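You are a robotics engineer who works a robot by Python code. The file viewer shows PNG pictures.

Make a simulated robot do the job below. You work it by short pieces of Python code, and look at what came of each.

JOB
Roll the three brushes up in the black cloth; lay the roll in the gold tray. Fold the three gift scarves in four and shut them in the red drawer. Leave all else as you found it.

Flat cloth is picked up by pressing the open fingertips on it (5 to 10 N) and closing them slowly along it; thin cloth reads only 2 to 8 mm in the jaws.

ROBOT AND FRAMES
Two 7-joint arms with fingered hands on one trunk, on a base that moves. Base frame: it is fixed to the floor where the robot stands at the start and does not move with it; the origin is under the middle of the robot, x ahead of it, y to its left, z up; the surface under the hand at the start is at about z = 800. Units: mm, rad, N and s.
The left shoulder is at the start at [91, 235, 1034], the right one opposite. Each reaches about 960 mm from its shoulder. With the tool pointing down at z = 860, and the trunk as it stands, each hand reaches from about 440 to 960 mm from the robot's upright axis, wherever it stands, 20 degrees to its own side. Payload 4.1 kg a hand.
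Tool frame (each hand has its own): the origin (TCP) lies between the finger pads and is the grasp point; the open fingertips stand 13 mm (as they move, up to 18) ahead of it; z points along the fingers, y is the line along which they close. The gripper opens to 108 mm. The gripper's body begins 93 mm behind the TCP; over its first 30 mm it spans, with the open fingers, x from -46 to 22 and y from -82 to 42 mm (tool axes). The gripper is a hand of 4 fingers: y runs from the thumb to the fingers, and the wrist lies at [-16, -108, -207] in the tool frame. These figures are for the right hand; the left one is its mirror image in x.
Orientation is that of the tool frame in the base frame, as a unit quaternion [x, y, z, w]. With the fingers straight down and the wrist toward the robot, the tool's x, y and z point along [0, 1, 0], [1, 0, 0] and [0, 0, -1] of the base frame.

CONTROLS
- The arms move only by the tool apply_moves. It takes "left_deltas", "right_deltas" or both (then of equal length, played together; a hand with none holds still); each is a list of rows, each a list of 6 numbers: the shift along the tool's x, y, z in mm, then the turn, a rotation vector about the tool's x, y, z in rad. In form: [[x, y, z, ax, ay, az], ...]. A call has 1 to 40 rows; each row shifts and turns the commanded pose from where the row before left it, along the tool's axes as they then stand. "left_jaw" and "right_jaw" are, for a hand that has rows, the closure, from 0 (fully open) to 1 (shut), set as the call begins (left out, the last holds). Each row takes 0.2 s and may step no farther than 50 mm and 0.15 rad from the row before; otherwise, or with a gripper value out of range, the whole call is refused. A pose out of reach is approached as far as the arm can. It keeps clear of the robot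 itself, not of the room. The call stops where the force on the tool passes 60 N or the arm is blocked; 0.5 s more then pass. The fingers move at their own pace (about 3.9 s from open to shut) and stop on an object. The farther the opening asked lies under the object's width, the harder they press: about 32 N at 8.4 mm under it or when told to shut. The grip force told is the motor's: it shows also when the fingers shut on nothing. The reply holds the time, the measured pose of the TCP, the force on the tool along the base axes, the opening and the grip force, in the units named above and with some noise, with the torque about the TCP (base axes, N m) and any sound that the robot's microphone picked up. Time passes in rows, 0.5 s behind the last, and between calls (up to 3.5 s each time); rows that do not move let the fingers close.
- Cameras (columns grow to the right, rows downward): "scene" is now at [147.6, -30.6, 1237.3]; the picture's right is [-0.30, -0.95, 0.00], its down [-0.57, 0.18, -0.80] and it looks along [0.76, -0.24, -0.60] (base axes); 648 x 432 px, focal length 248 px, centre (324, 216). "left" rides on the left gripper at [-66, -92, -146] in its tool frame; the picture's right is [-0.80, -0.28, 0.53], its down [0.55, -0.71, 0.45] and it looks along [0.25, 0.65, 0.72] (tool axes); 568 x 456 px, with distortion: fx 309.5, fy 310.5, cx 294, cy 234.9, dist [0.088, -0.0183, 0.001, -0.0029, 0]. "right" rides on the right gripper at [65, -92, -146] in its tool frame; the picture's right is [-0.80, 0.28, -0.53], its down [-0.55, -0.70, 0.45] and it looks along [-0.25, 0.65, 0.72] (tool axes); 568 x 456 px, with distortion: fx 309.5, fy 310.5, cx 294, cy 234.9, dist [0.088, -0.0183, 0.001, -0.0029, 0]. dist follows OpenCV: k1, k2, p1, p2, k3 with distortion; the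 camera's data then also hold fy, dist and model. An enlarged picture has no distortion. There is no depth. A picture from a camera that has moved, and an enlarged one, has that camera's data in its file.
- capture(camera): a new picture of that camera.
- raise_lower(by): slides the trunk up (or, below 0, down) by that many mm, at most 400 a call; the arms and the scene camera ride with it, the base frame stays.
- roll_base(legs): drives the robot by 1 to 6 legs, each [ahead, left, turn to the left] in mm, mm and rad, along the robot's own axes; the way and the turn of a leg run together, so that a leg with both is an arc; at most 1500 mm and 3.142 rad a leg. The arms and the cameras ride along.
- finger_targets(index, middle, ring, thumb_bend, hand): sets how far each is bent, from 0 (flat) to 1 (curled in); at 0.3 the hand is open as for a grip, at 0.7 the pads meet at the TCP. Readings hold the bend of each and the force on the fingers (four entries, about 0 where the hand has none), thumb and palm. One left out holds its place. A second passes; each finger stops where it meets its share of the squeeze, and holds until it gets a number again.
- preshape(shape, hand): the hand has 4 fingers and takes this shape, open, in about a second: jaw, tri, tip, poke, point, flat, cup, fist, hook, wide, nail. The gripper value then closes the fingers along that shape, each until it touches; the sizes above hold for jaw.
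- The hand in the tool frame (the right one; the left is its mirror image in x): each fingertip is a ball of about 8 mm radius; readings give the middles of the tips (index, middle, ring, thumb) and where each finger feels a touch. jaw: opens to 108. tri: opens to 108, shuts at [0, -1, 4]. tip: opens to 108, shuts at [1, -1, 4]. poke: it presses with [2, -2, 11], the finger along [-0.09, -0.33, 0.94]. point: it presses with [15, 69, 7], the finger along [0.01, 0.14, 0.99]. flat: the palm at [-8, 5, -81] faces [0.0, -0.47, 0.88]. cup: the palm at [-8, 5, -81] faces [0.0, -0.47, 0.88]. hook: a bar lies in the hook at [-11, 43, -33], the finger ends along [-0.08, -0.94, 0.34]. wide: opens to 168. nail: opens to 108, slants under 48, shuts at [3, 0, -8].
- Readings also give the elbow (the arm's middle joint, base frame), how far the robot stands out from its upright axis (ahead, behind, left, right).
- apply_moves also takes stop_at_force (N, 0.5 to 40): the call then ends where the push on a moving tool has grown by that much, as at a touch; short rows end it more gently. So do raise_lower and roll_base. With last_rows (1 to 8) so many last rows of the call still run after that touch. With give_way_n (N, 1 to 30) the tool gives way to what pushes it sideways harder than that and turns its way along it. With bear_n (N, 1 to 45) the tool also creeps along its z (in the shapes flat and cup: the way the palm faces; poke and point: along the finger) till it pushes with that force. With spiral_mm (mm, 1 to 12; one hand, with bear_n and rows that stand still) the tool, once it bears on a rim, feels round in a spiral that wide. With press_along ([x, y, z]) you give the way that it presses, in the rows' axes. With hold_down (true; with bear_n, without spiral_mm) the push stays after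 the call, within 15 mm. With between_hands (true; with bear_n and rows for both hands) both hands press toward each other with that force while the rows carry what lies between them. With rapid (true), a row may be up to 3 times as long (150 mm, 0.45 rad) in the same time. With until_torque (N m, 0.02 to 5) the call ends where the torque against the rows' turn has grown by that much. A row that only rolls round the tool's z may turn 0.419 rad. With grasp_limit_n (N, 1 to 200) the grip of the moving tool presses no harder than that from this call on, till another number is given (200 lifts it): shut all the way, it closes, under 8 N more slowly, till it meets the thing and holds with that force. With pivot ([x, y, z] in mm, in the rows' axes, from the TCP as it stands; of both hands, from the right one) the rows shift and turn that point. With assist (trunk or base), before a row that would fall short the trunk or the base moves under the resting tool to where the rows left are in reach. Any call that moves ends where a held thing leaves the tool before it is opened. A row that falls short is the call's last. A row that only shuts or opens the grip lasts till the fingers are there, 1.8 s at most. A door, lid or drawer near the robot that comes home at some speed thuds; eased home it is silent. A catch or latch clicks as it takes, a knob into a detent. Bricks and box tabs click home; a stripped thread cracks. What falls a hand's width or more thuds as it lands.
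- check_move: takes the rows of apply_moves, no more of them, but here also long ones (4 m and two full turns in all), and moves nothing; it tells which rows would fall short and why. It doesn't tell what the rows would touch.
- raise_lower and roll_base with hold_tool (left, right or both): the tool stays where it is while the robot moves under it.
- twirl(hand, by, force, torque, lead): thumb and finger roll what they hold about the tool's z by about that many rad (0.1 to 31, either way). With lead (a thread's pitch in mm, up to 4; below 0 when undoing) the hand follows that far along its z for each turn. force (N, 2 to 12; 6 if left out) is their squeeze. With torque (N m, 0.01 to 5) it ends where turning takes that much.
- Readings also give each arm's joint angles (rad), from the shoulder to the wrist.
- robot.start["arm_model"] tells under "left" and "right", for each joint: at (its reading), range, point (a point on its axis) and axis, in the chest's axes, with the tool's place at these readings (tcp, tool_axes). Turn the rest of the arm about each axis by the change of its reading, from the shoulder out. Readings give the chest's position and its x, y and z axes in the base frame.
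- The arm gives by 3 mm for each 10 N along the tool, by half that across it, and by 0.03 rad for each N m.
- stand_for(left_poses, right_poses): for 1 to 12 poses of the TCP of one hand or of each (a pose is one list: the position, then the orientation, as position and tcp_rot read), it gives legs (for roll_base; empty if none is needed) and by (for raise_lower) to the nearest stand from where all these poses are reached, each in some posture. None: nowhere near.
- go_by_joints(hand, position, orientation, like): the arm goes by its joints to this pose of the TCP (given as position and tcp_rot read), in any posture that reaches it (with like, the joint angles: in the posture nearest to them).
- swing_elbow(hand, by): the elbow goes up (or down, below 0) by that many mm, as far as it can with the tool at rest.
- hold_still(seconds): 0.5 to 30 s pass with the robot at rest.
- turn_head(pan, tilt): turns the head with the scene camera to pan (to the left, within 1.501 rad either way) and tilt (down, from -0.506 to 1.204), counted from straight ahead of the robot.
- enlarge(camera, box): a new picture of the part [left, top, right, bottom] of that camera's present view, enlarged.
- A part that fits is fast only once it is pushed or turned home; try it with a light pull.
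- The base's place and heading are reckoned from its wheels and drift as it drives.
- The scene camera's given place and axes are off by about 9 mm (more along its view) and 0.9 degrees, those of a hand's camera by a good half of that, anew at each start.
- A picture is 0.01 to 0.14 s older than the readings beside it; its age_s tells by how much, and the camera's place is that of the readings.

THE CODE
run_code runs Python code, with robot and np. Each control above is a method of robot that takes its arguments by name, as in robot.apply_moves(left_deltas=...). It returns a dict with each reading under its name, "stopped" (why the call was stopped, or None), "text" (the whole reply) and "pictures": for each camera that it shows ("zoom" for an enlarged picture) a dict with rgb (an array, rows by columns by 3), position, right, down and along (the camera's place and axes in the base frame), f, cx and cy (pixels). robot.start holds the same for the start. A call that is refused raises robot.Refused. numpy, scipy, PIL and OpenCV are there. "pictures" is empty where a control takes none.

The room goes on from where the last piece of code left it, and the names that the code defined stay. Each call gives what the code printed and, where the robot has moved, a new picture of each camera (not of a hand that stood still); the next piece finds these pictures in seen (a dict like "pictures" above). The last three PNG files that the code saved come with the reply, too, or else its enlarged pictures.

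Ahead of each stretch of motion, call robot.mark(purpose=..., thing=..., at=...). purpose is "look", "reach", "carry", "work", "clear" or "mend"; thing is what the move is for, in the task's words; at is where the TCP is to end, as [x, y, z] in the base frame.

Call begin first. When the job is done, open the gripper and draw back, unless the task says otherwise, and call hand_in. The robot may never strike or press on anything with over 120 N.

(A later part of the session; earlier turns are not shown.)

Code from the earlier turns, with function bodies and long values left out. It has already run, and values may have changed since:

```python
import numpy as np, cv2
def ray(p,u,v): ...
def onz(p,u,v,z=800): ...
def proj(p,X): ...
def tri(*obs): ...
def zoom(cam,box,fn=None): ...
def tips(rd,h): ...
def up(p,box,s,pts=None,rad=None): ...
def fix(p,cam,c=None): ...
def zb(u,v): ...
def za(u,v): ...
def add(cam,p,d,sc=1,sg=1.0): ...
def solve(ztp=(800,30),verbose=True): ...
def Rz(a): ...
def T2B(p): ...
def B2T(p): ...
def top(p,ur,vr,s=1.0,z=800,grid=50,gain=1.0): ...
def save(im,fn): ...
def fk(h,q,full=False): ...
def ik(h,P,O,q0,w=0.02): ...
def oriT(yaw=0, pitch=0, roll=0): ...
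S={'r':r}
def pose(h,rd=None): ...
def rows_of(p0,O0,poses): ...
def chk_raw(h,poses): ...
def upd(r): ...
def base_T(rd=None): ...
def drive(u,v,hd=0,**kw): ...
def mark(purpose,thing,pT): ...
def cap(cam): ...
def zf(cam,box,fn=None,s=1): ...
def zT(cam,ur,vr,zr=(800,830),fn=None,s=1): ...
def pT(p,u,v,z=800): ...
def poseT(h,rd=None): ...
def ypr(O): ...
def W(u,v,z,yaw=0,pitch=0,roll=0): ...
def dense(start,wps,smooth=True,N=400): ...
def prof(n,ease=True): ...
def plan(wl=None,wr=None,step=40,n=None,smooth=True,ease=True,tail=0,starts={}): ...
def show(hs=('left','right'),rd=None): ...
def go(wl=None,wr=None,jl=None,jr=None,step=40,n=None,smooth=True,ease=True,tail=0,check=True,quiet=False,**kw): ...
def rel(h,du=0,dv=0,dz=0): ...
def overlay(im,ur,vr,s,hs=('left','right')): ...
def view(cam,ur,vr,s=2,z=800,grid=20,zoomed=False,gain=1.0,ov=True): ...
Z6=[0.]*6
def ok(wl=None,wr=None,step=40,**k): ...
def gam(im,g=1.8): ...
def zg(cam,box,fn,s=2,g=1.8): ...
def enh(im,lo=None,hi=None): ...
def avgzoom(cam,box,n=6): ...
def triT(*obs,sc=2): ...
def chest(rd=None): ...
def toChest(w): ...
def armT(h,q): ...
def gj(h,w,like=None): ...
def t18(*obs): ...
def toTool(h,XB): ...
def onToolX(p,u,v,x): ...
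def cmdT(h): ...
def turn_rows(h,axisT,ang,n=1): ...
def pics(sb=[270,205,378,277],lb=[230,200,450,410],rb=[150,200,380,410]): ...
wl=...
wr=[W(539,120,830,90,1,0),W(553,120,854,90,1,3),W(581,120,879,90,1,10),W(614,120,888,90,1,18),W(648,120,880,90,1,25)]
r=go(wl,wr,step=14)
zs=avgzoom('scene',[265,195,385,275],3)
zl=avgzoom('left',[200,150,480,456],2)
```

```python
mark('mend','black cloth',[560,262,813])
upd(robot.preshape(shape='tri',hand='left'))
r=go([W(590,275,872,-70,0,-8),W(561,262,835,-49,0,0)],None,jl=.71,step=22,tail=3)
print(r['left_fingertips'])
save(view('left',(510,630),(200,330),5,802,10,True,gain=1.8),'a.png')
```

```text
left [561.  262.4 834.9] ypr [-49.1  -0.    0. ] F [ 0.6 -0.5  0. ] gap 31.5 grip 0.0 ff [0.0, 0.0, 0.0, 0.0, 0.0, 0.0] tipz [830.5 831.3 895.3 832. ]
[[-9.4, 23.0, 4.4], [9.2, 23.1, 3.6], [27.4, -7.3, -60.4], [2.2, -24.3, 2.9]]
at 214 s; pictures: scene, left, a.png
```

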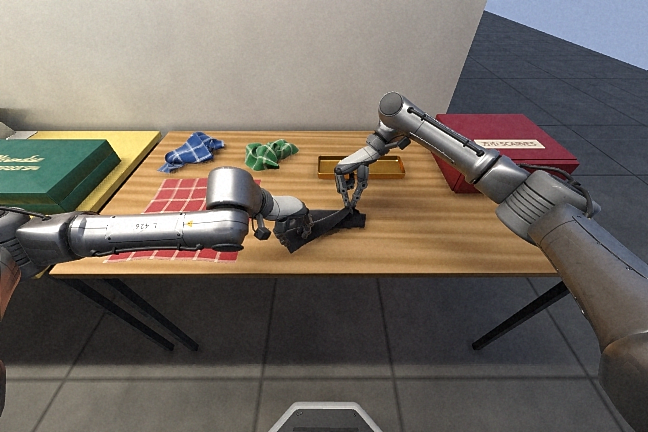

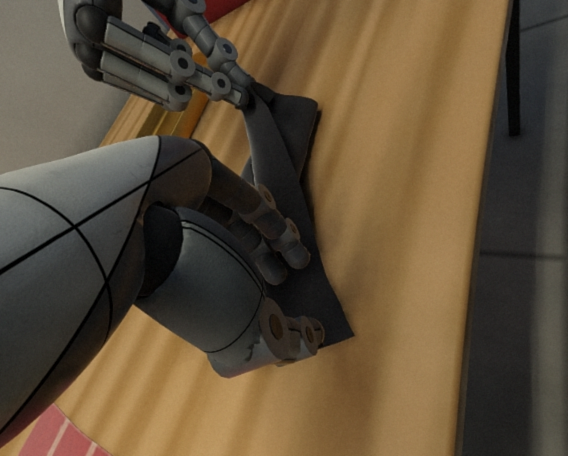

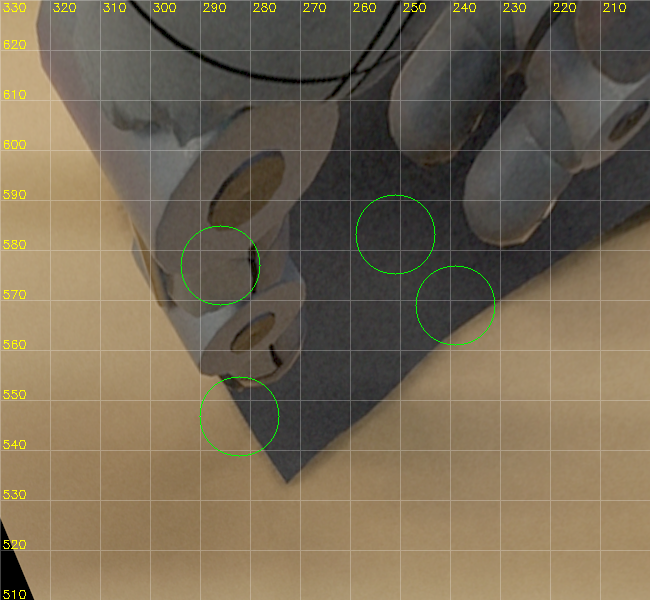

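```python
go([W(565.5,258.5,818,-49,0.8,0)],None,n=4,quiet=True)
r=go([W(565.5,258.5,812,-49,0.8,0)],None,n=3,ease=False,tail=2)
rows=[[0,1.2,0,0,0,0]]*5+[Z6]*4
r=upd(robot.apply_moves(left_deltas=rows,left_jaw=1,grasp_limit_n=30));show(['left']);print(r['left_fingertips'])
r=go([rel('left',dz=22)],None,n=5,tail=1)
pics([265,190,385,270],[200,150,480,456],None)
```

```text
left [565.2 258.1 812.7] ypr [-49.1   0.6  -0. ] F [ 2.1 -1.7  2.3] gap 31.5 grip 0.0 ff [0.1, 0.0, 0.0, 0.0, 0.8, 0.1] tipz [808.5 809.3 873.  809.6]
left [569.  253.9 812.9] ypr [-49.1   0.7  -0. ] F [ 0.2 -0.1  2.8] gap 0.0 grip 29.5 ff [0.0, 0.0, 0.0, 0.0, 0.0, 0.0] tipz [808.6 818.8 876.8 812.4]
[[-13.0, 5.1, 4.4], [11.4, -13.1, -6.1], [26.1, -6.8, -64.0], [-3.1, 2.8, 0.5]]
left [568.7 254.  834.1] ypr [-49.1   0.7  -0. ] F [ 0.3 -1.8 -1.3] gap 0.0 grip 3.7 ff [0.0, 0.0, 0.1, 0.0, 0.1, 0.0] tipz [829.6 834.3 896.  832.4]
at 225 s; pictures: scene, left, a.png, b.png
```

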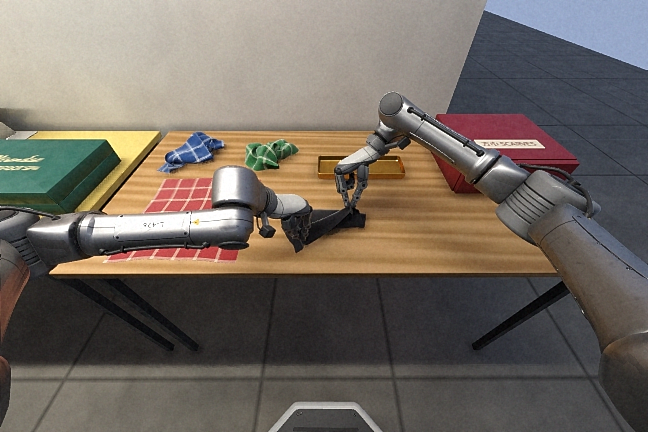

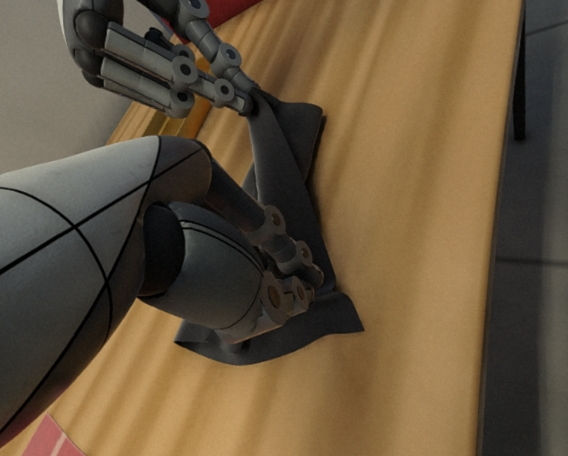

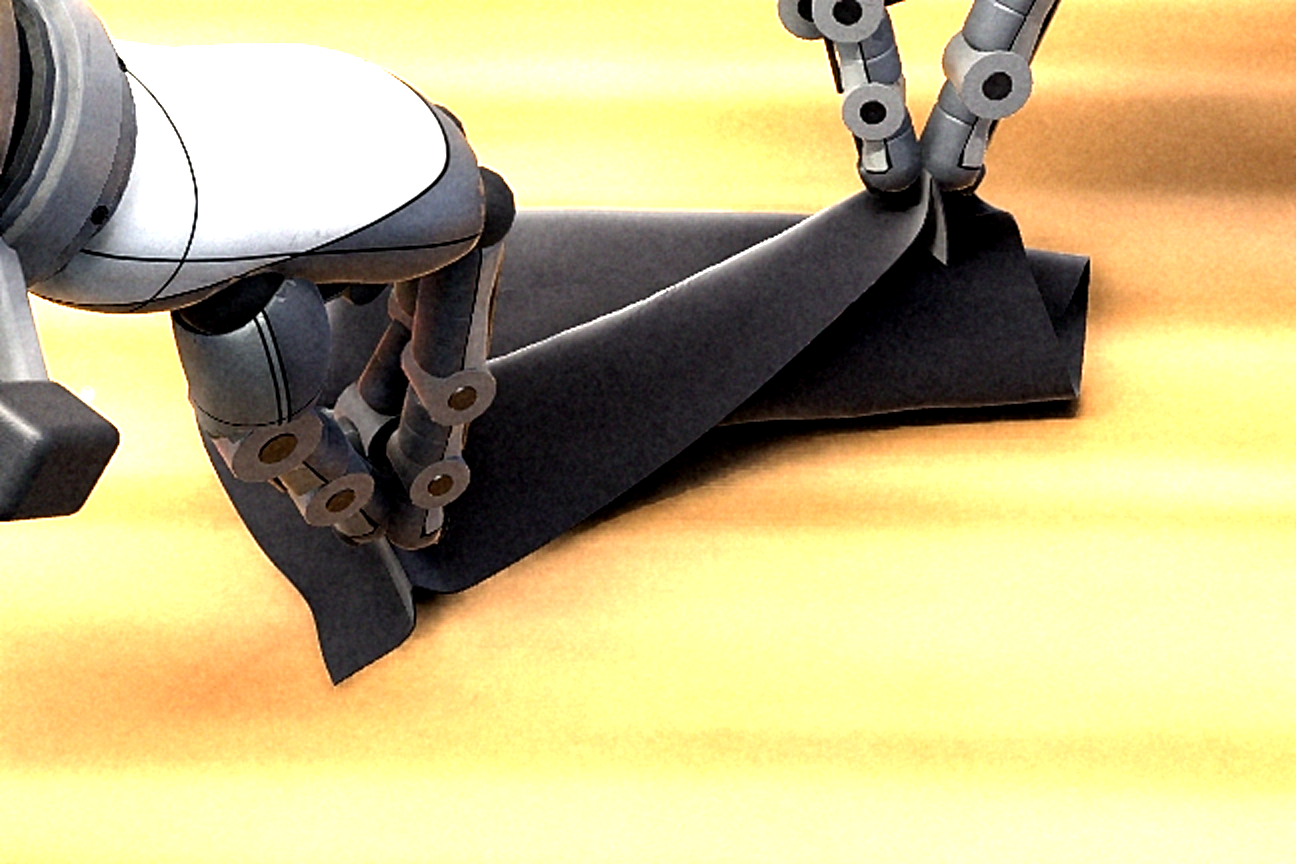

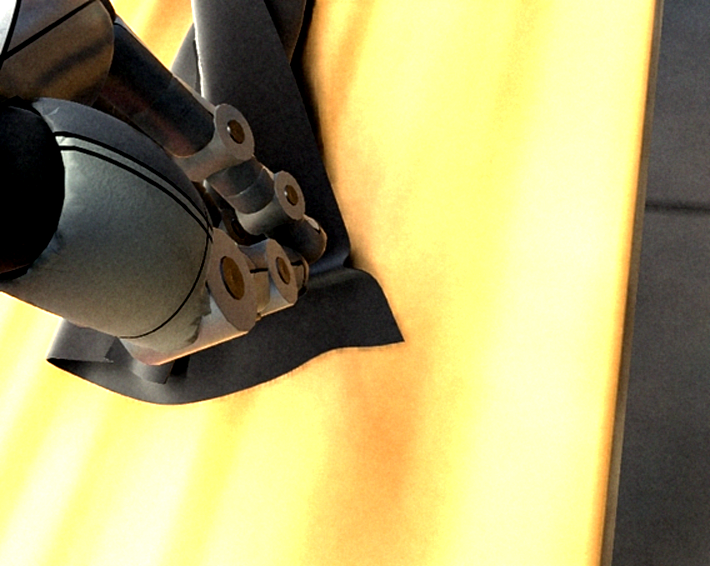

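```python
mark('mend','black cloth',[568,252,813])
upd(robot.preshape(shape='jaw',hand='left'))
r=go([W(570,252,836,-49,0.5,0)],[W(630,134,868,90,1,20)],jl=.6,n=10)
print(r['left_fingertips'])
save(view('left',(510,630),(200,330),5,802,10,True,gain=1.8),'a.png')
save(view('scene',(490,730),(30,350),3,802,20,True,gain=1.9),'b.png')
```

```text
left [570.6 251.9 835.7] ypr [-49.1   0.6  -0. ] F [ 1.2 -1.4 -0.1] gap 44.2 grip 0.0 ff [0.1, 0.0, 0.0, 0.0, 0.0, 0.0] tipz [830.9 831.8 835.7 832.9]
right [630.1 133.8 868.7] ypr [90.3  1.2 20.2] F [-0.3 -2.3  0.3] gap 0.0 grip 25.4 ff [0.1, 0.0, 0.0, 0.0, 0.1, 0.1] tipz [864.9 925.5 926.1 865.6]
[[-8.6, 29.4, 5.1], [9.9, 28.5, 4.2], [27.0, 30.5, 0.3], [1.0, -30.0, 2.5]]
at 230 s; pictures: scene, right, left, a.png, b.png
```

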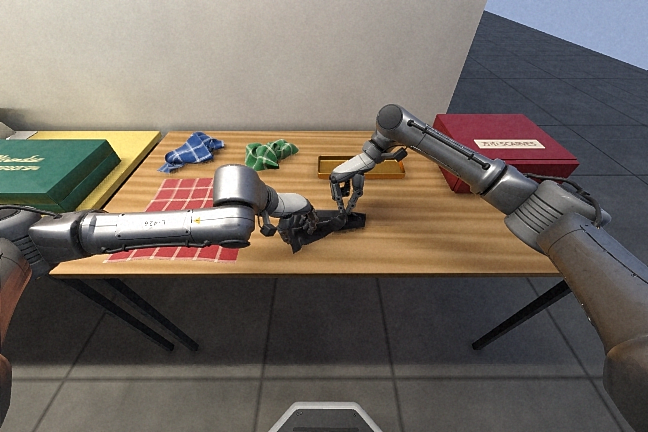

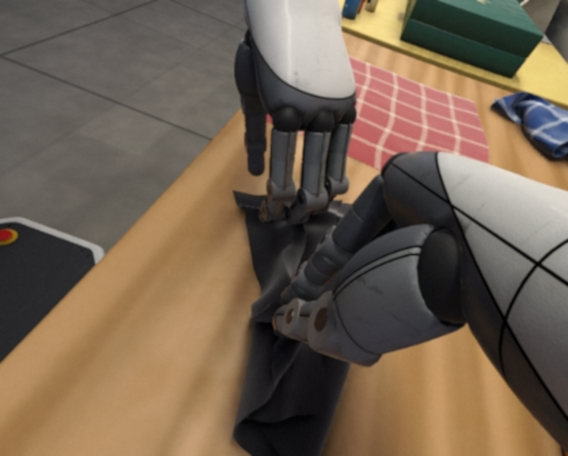

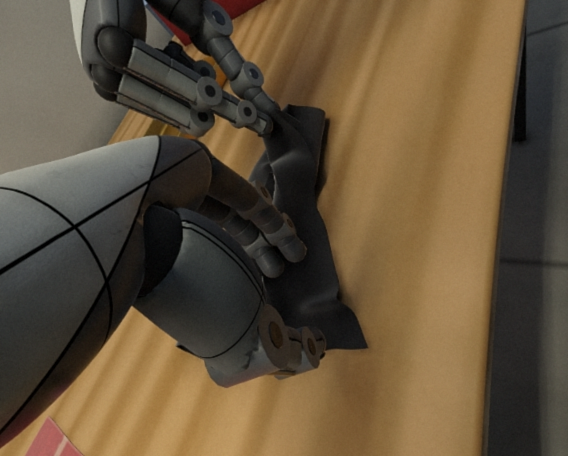

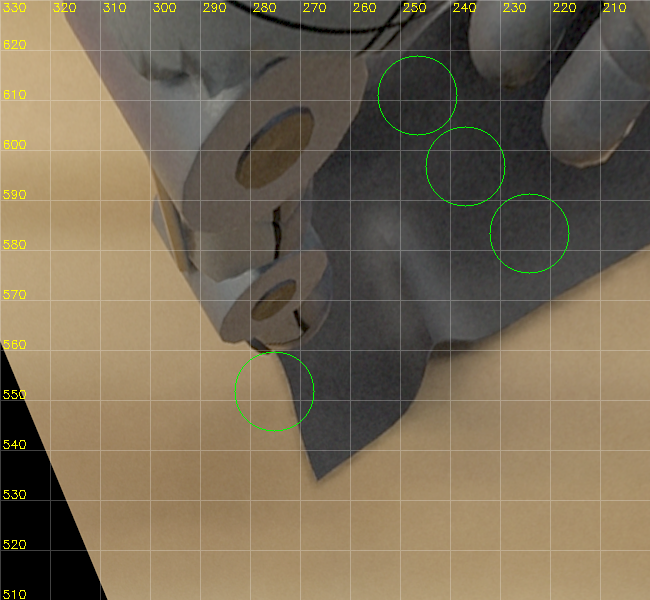

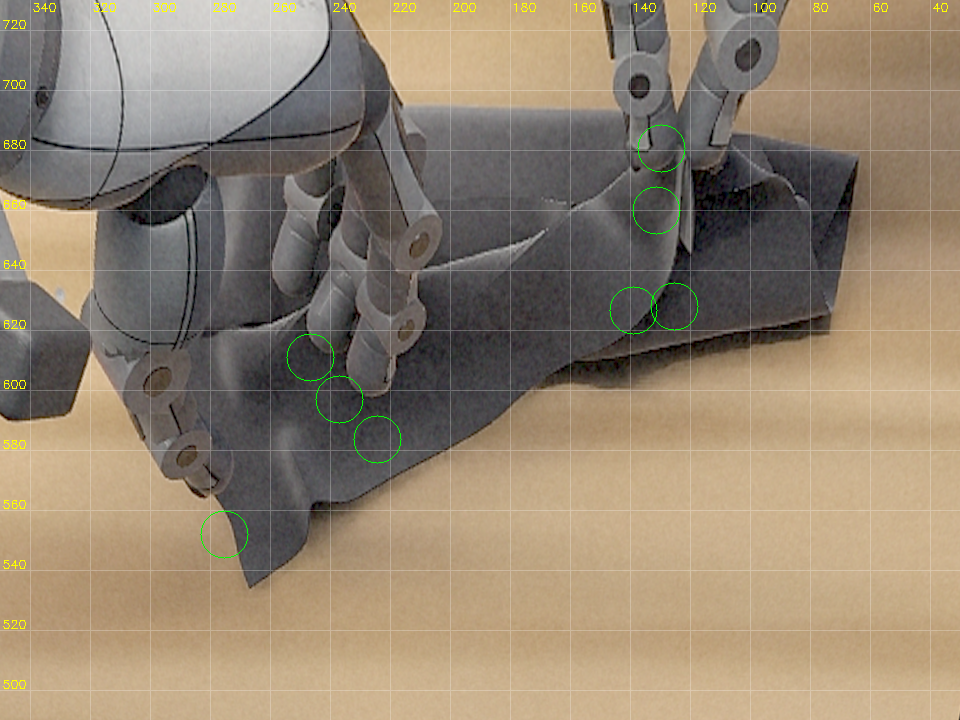

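```python
go([W(569,245,819,-55,1.0,0)],None,jl=.64,n=5,quiet=True)
r=go([W(569,245,811.6,-55,1.0,0)],None,n=3,ease=False,tail=2);print(r['left_fingertips'])
r=upd(robot.apply_moves(left_deltas=[Z6]*10,left_jaw=1,grasp_limit_n=22));show(['left']);print(r['left_fingertips'])
pics([265,190,385,270],[200,150,480,456],None)
```

```text
left [568.8 244.7 812.8] ypr [-55.    0.9  -0. ] F [ 0.3 -0.   3.6] gap 38.9 grip 0.1 ff [0.1, 0.0, 0.0, 0.0, 3.8, 0.0] tipz [809.6 809.6 812.9 809.5]
[[-9.0, 26.7, 3.6], [10.4, 26.8, 3.6], [27.3, 28.5, 0.3], [1.6, -28.3, 2.8]]
left [568.7 244.7 813. ] ypr [-55.    1.2   0. ] F [-0.3 -0.5  3.5] gap 0.0 grip 21.9 ff [0.0, 0.0, 0.0, 0.1, 0.0, 0.0] tipz [808.8 809.7 812.6 810.5]
[[-10.1, 4.6, 4.3], [9.4, -1.8, 3.3], [26.6, -0.4, 0.4], [-0.7, -6.1, 2.4]]
at 242 s; pictures: scene, left, a.png, b.png
```

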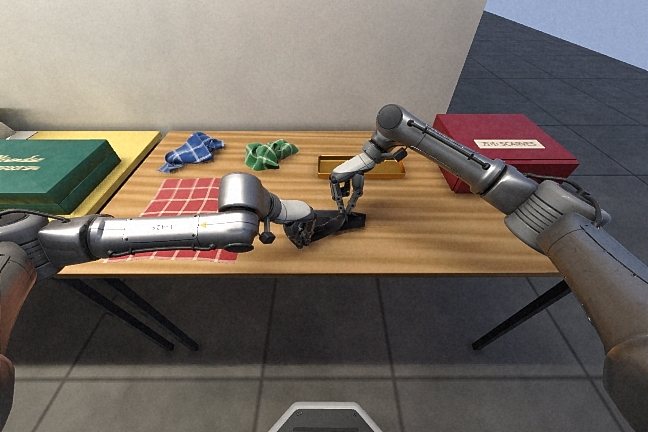

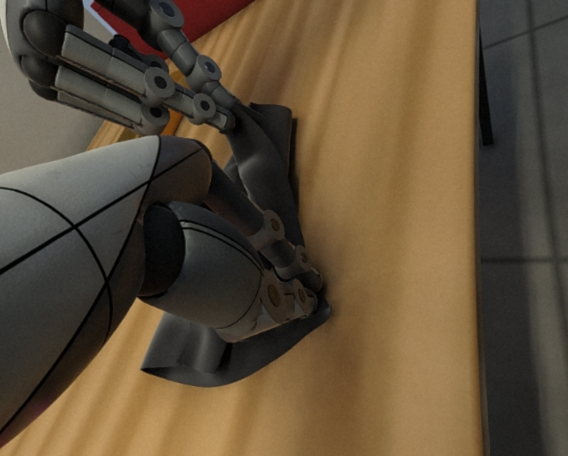

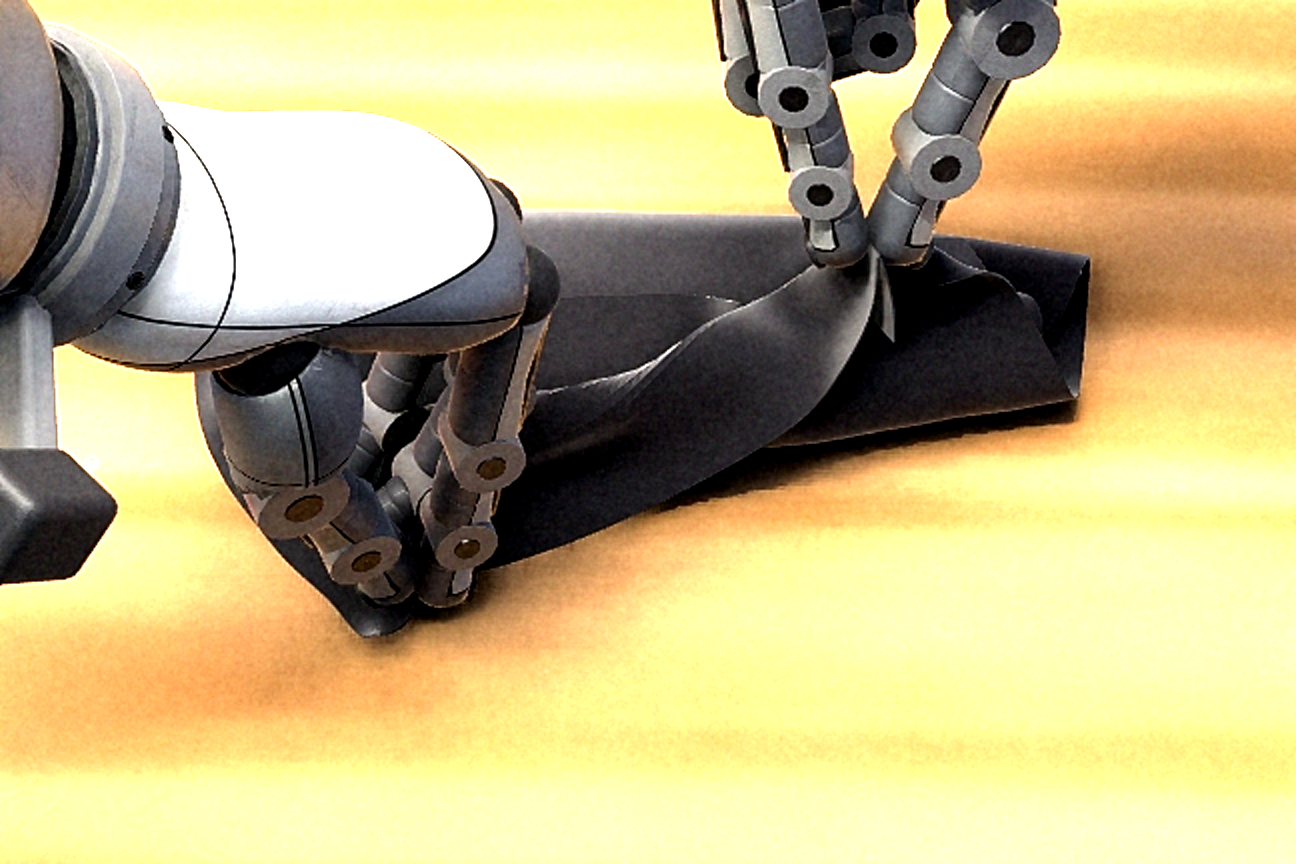

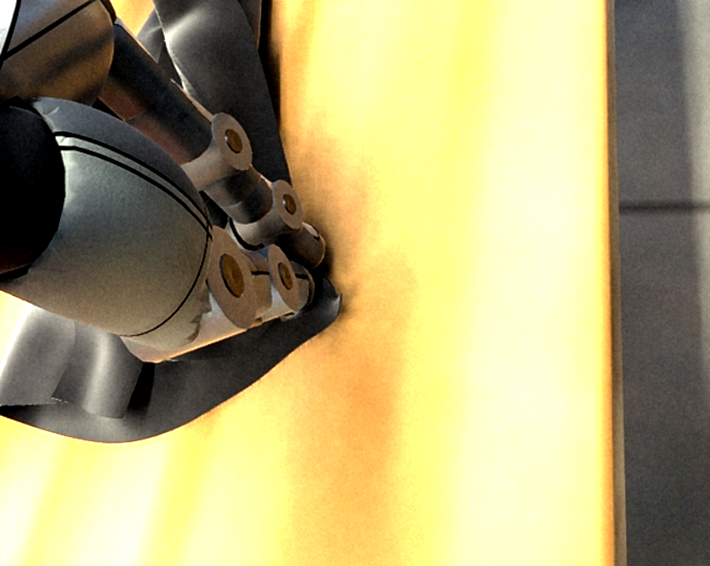

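```python
mark('work','black cloth',[640,268,878])
r=go([W(578,252,835,-62,1,0),W(600,264,866,-78,1,-8),W(638,268,878,-90,1,-20)],[W(632,131,874,90,1,20),W(640,128,879,90,1,22)],step=12)
pics([265,175,385,255],[200,150,480,456],[100,150,380,456])
```

```text
left [638.  267.7 876.1] ypr [-90.   1. -20.] F [ 0.5 -1.5 -0.4] gap 0.0 grip 2.7 ff [0.1, 0.1, 0.1, 0.0, 0.0, 0.0] tipz [875.1 869.2 866.3 875.1]
right [640.  128.2 879.1] ypr [89.6  0.7 22. ] F [-1.1 -0.5 -0.3] gap 0.0 grip 25.1 ff [0.1, 0.1, 0.0, 0.0, 0.0, 0.0] tipz [875.5 934.9 934.9 876.1]
at 248 s; pictures: scene, right, left, a.png, b.png
```

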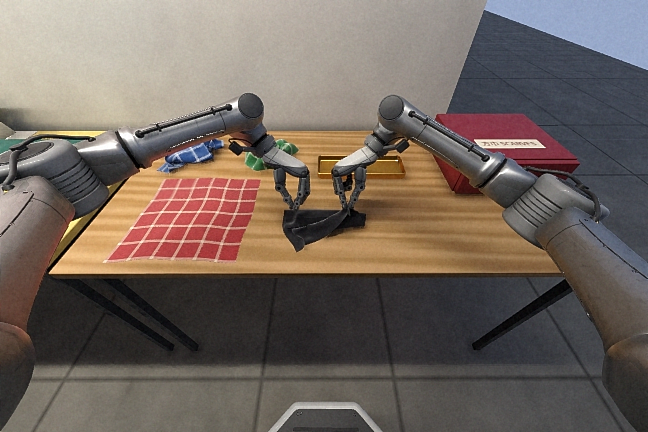

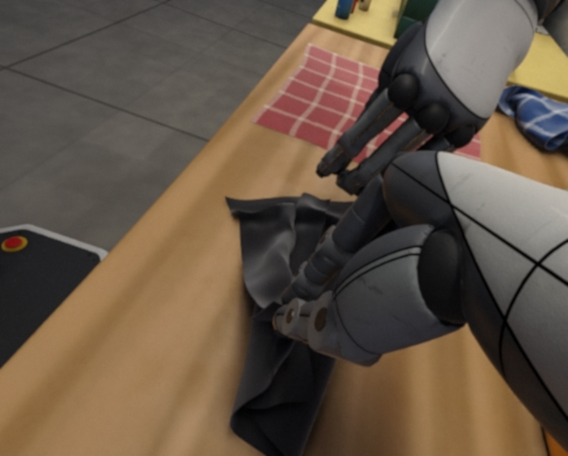

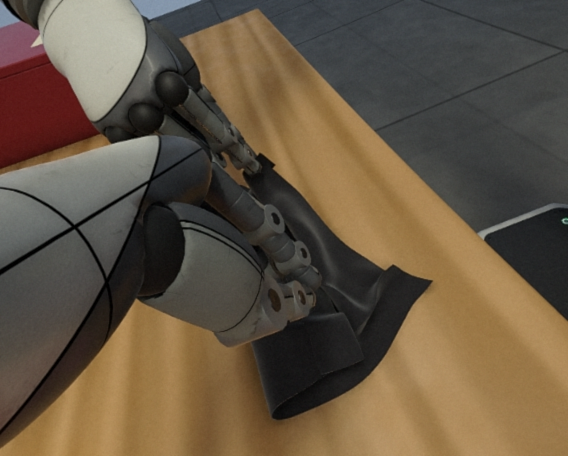

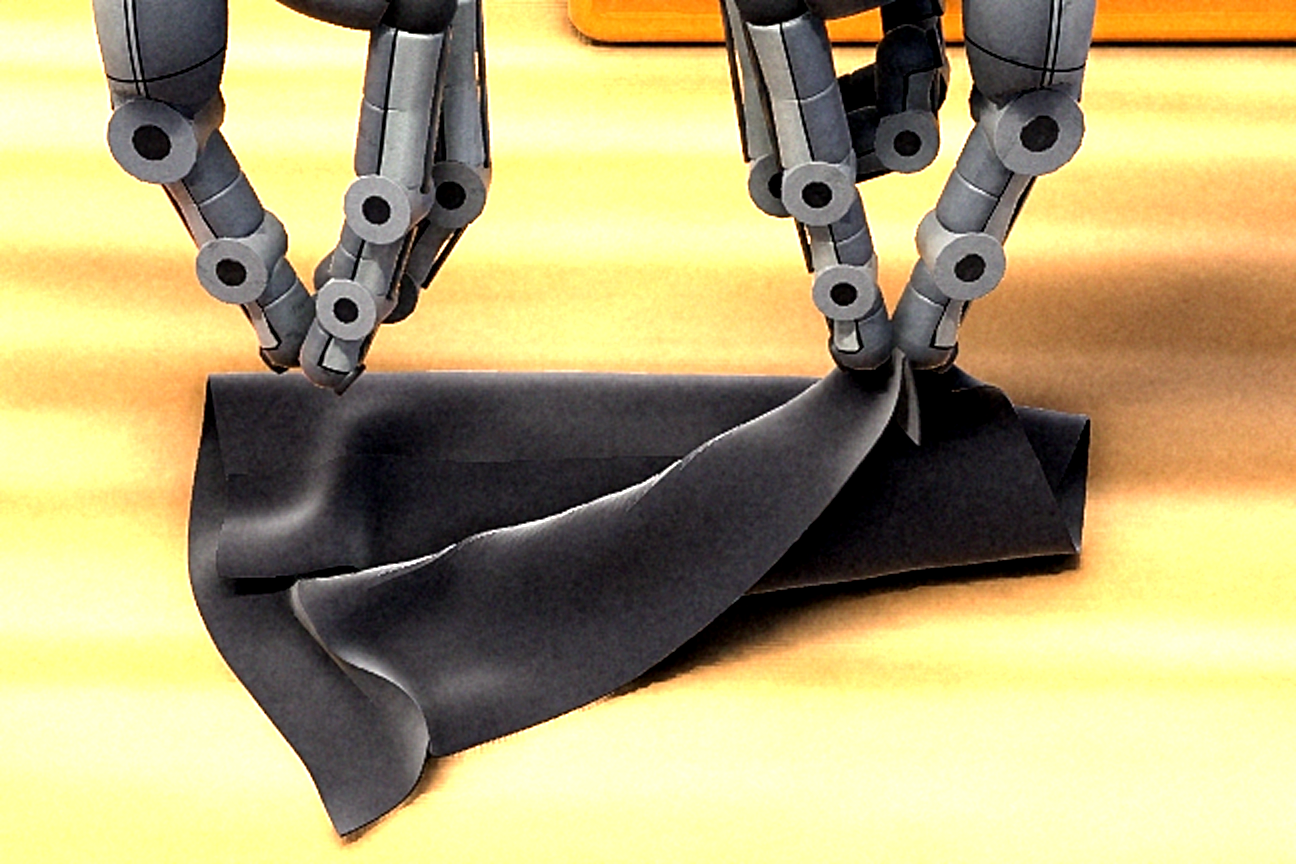

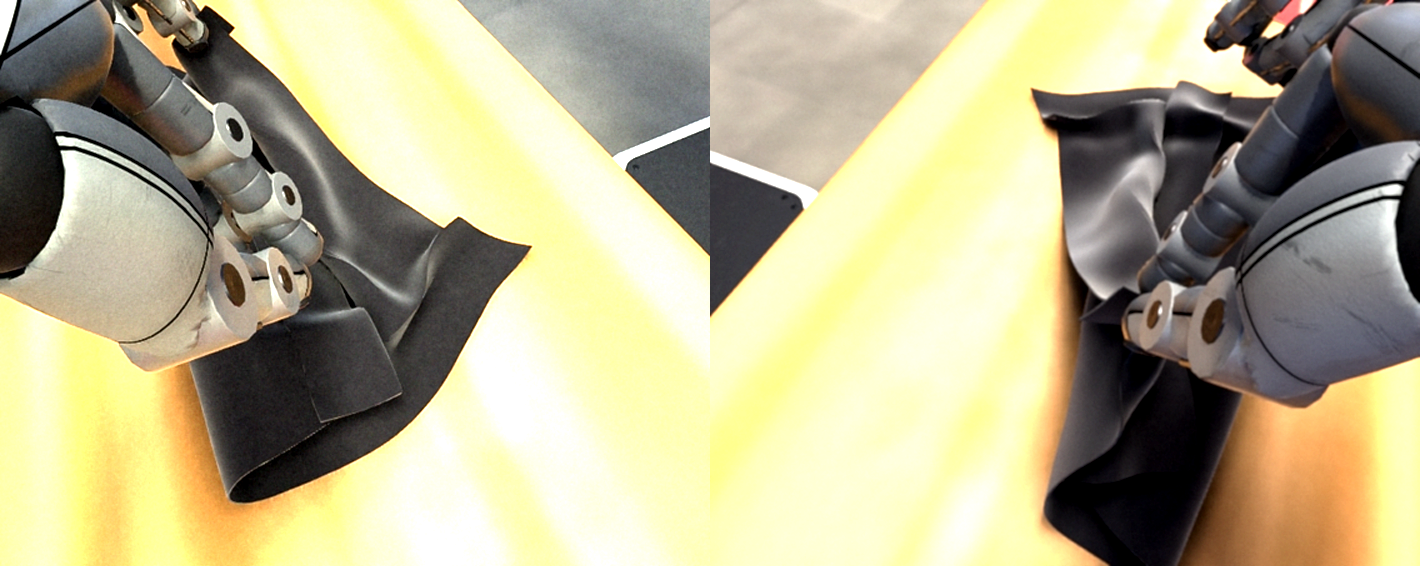

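```python
zs=avgzoom('scene',[265,195,385,275],3)
zl=avgzoom('left',[280,180,480,440],2)
save(np.hstack([enh(top(zs,(510,660),(170,330),4,803,10),10,130),enh(top(zl,(510,660),(170,330),4,803,10),8,100)]),'a.png')
print(S['r']['left_fingertips'],S['r']['left_bend'])
```

```text
[[-10.3, 4.5, 4.9], [9.7, 3.3, 3.9], [27.0, 3.6, 0.7], [-1.8, -5.5, 1.6]] [0.7, 0.71, 0.71, 0.71]
at 252 s; pictures: a.png
```

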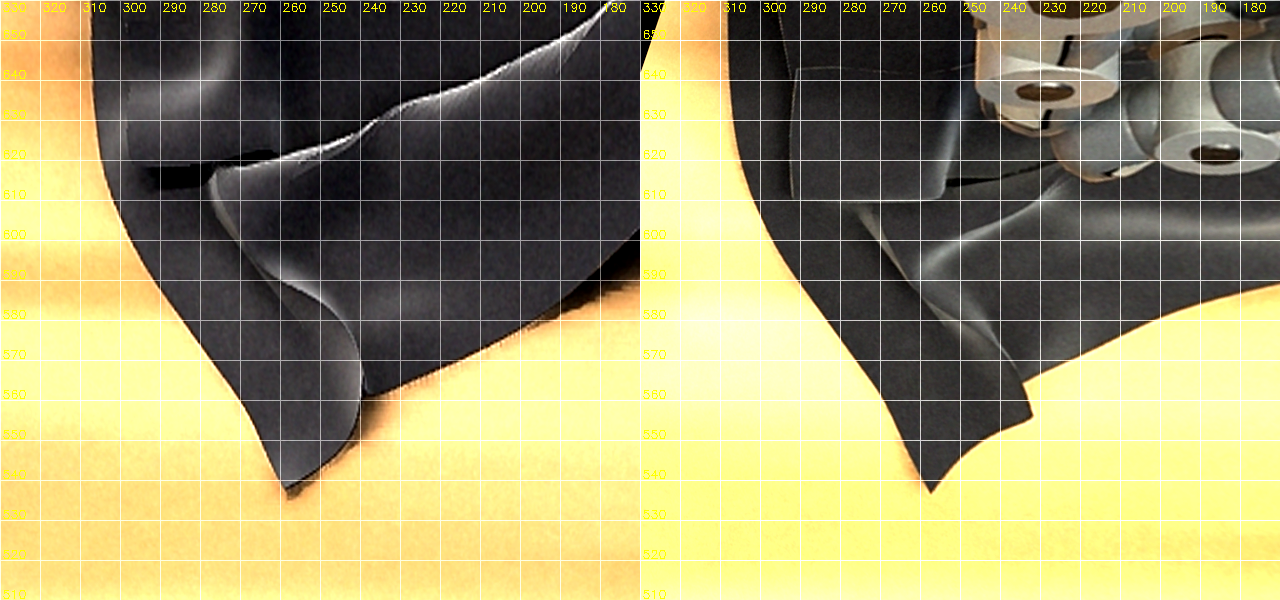

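```python
mark('mend','black cloth',[574,241,812])
r=go([W(600,255,862,-70,0,-6),W(574.5,241,832,-57,-0.3,0),W(574.5,241,817,-57,-0.3,0)],[W(626,136,868,90,6,20)],jl=.76,step=14,tail=1)
r=go([W(574.5,241,810.5,-57,-0.3,0)],None,n=4,ease=False,tail=2);print(r['left_fingertips'])
pics([275,200,350,250],[220,190,420,390],None)
```

```text
left [574.8 240.6 817.9] ypr [-57.4  -0.3   0. ] F [ 0.1 -0.2  0.7] gap 28.8 grip 0.1 ff [0.0, 0.1, 0.0, 0.0, 0.0, 0.0] tipz [814.5 813.7 817.5 815. ]
right [625.7 135.8 867.9] ypr [90.   6.3 19.7] F [-2.4 -2.   0.3] gap 0.0 grip 24.7 ff [0.0, 0.0, 0.1, 0.0, 0.0, 0.0] tipz [864.5 924.4 925.1 864. ]
left [574.1 241.3 810.9] ypr [-56.9  -0.2   0. ] F [1.3 0.2 1.8] gap 21.1 grip 3.2 ff [0.0, 0.1, 0.1, 0.0, 0.0, 0.0] tipz [809.1 807.1 811.1 810.9]
[[-7.9, 12.3, 1.7], [9.5, 14.2, 3.7], [27.1, 14.4, -0.2], [-0.8, -8.8, 0.0]]
at 259 s; pictures: scene, right, left, a.png, b.png
```

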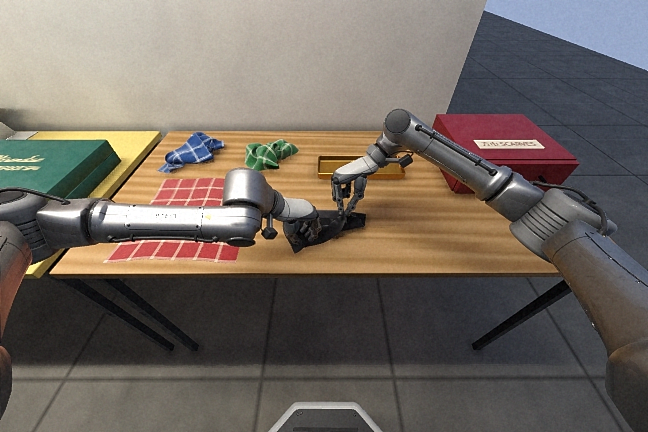

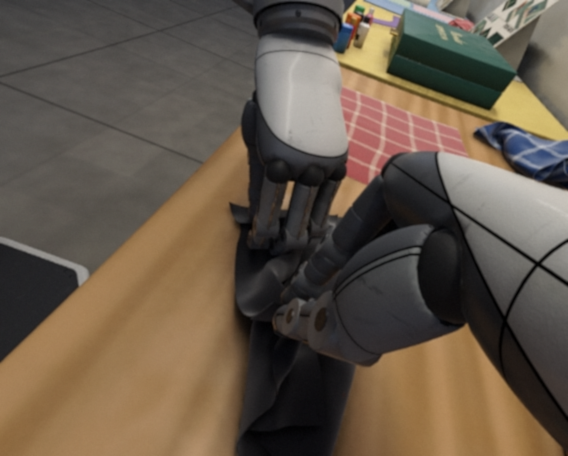

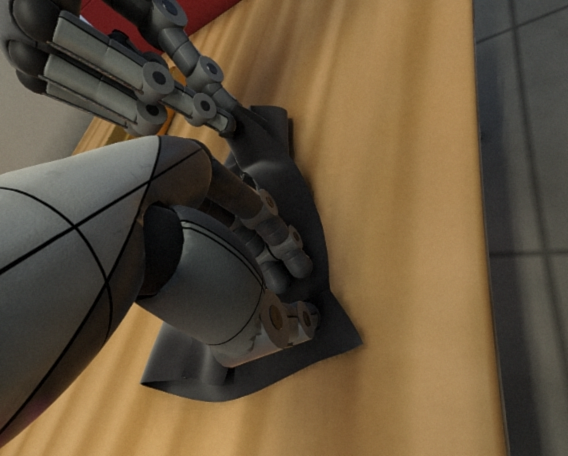

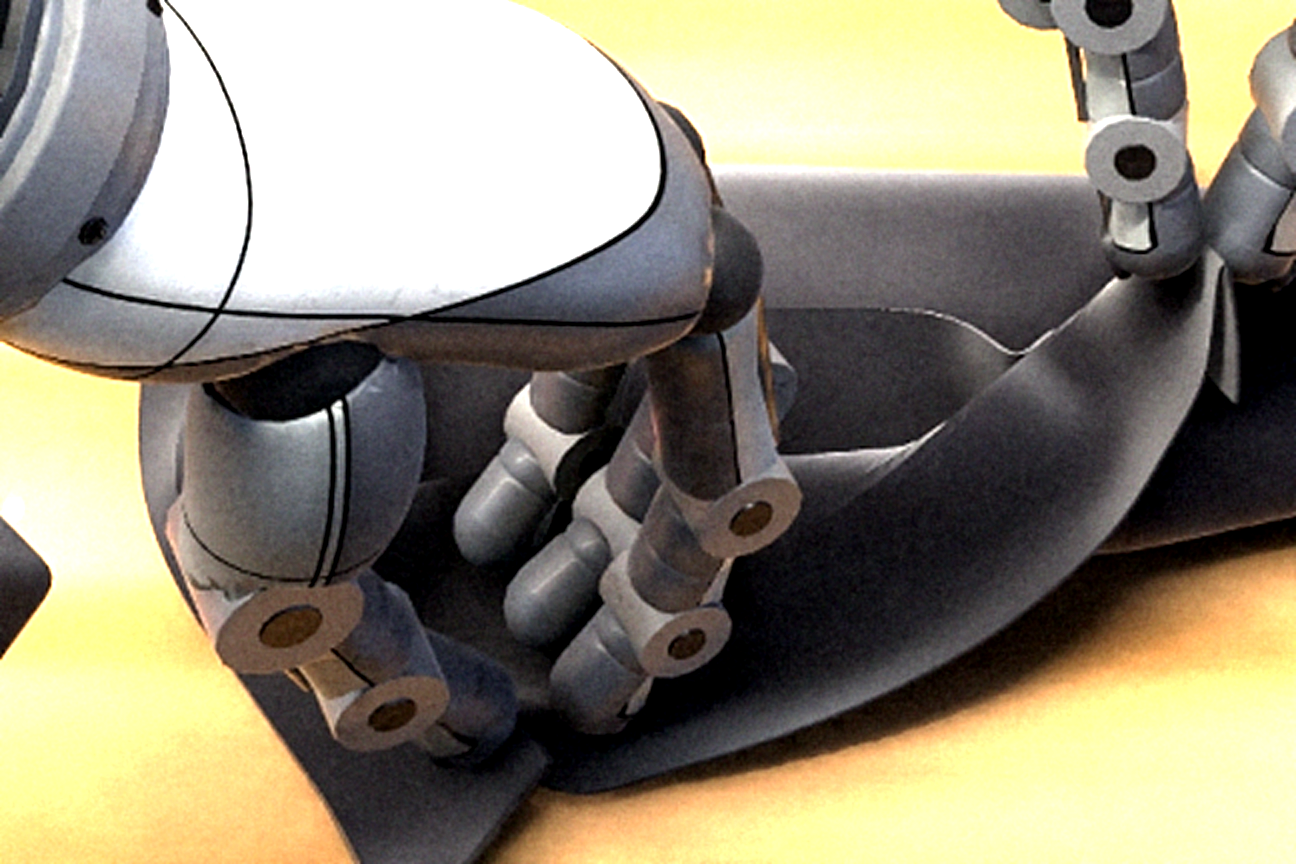

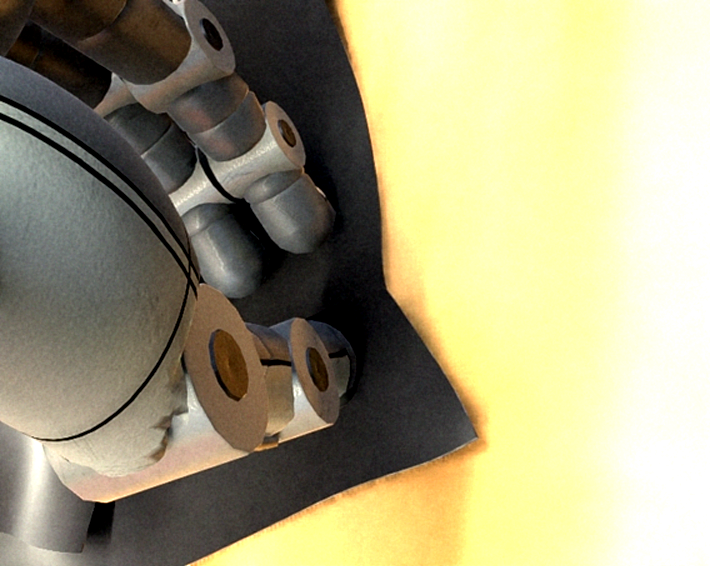

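```python
r=upd(robot.apply_moves(left_deltas=[Z6]*7,left_jaw=1,grasp_limit_n=22));show(['left']);print(r['left_fingertips'])
save(enh(cv2.resize(avgzoom('left',[220,190,420,390],2)['rgb'],None,fx=1.5,fy=1.5,interpolation=cv2.INTER_CUBIC),8,80),'c.png')
r=go([rel('left',dz=20)],None,n=6,tail=2);print(r['left_fingertips'])
pics([275,200,350,250],[220,190,420,390],None)
```

```text
left [574.1 241.3 812.4] ypr [-57.   -0.1   0. ] F [0.4 0.2 5.6] gap 4.0 grip 21.9 ff [0.0, 0.1, 0.0, 0.0, 0.0, 0.0] tipz [808.2 809.4 812.8 812.3]
[[-8.9, 9.8, 4.2], [11.3, 4.9, 3.0], [26.8, 3.9, -0.4], [-1.4, -3.6, 0.1]]
left [574.  241.8 830.1] ypr [-56.9  -0.3   0. ] F [-0.4 -0.4 -0.9] gap 0.0 grip 22.2 ff [0.0, 0.1, 0.0, 0.0, 0.0, 0.0] tipz [824.6 827.3 829.6 829. ]
[[-7.9, 10.0, 5.4], [9.3, 4.2, 2.8], [27.2, 1.6, 0.5], [-2.0, -2.7, 1.1]]
at 268 s; pictures: scene, left, c.png, a.png, b.png
```

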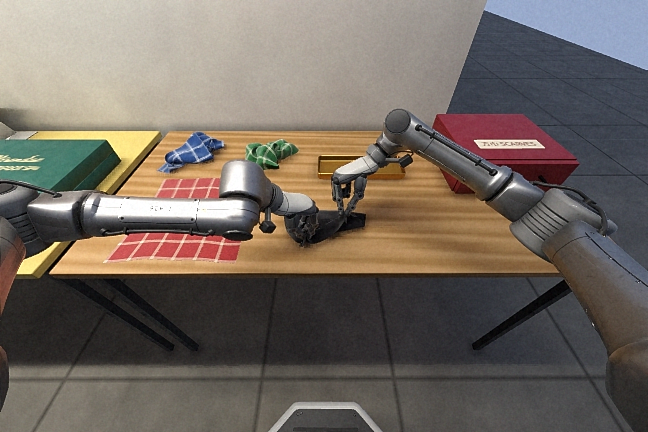

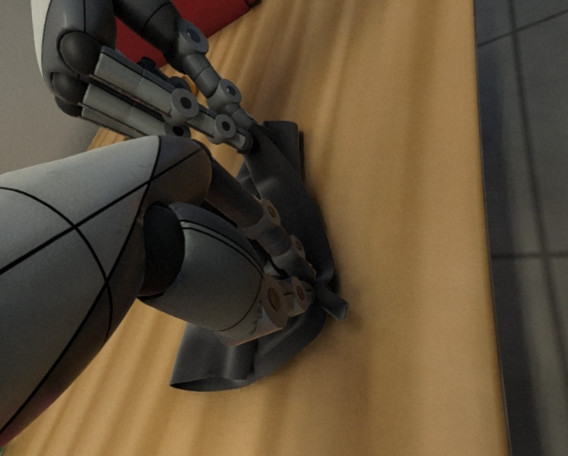

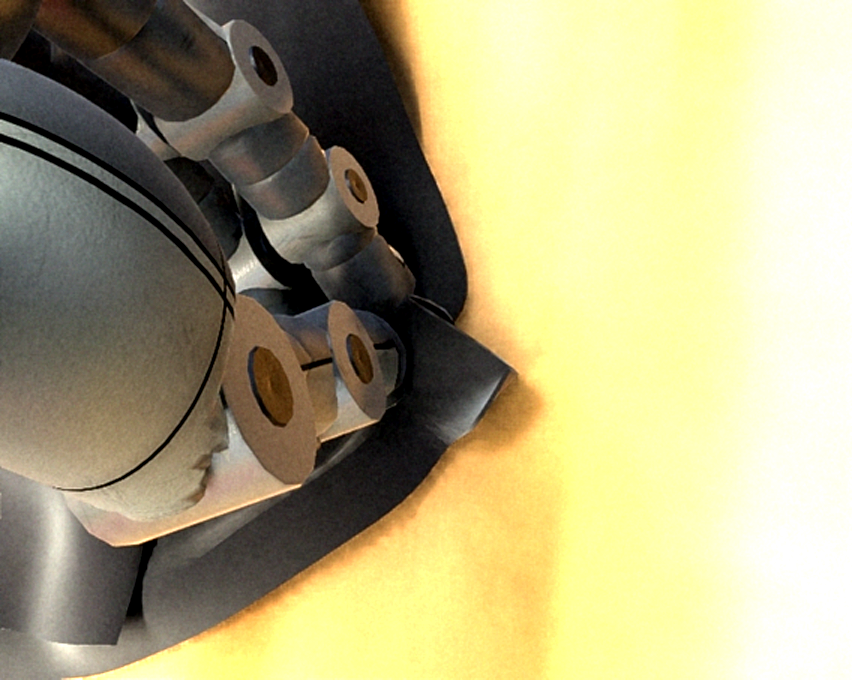

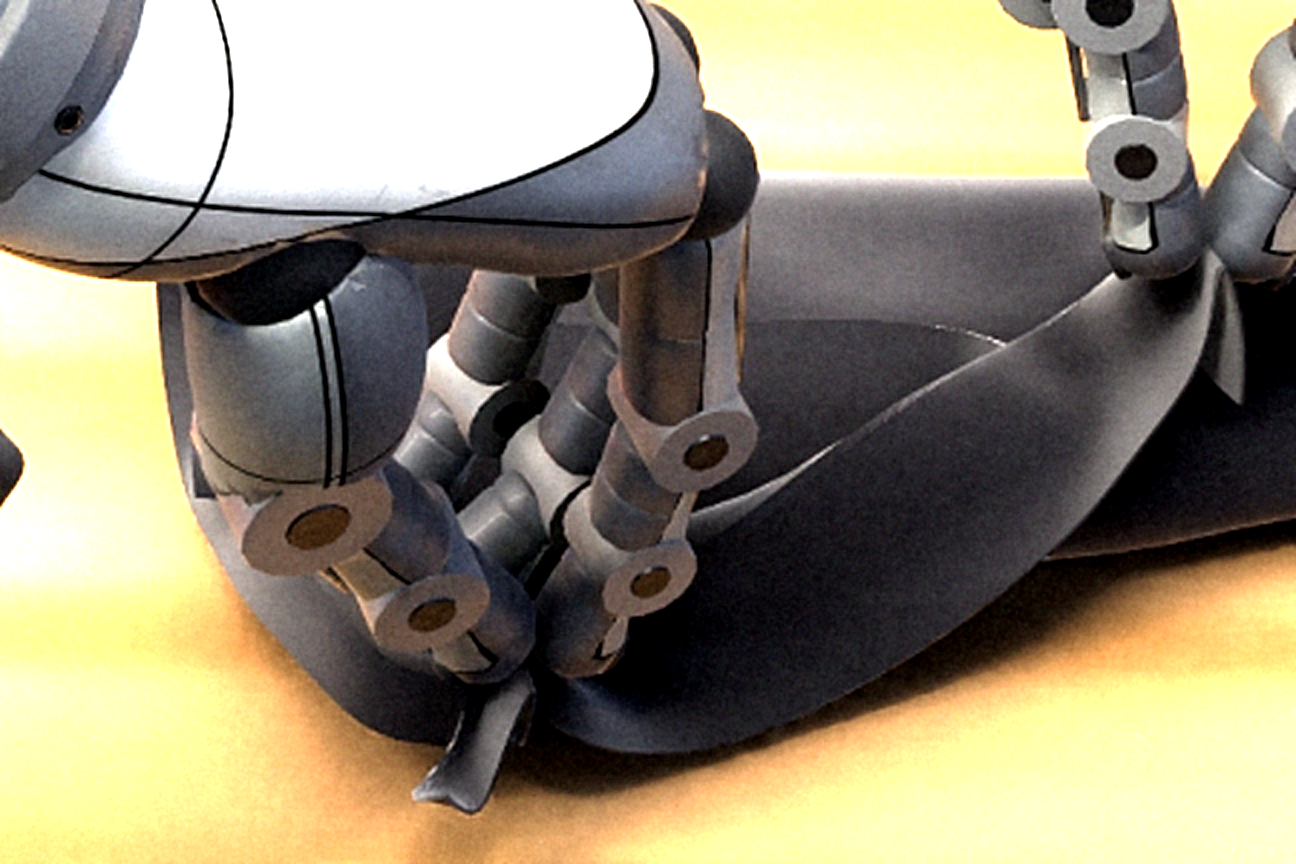

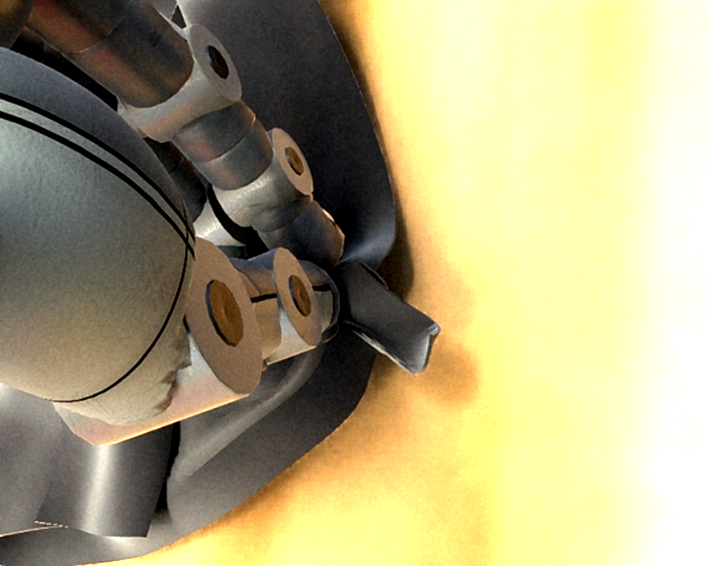

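```python
mark('work','black cloth',[632,260,872])
r=go([W(585,250,846,-64,0,0),W(605,257,866,-76,0,-8),W(634,261,872,-88,0,-18)],[W(630,133,874,90,3,20),W(636,128,878,90,2,20)],step=11)
pics([265,175,385,255],[200,150,480,456],[100,150,380,456])
```

```text
STOPPED: stopped in row 16 (left hand): the held thing left the tool; the commanded pose is now the measured one
left [616.8 258.6 869.4] ypr [-80.9  -0.1 -12. ] F [-0.7 -1.7 -0.3] gap 0.0 grip 22.1 ff [0.1, 0.0, 0.0, 0.1, 0.0, 0.1] tipz [867.5 865.6 863.2 871.1]
right [631.6 131.9 875.2] ypr [90.2  2.9 20.2] F [-1.8 -0.9  0.1] gap 0.0 grip 24.7 ff [0.0, 0.1, 0.0, 0.0, 0.1, 0.0] tipz [871.6 931.8 932.4 871.8]
at 273 s; pictures: scene, right, left, a.png, b.png
```

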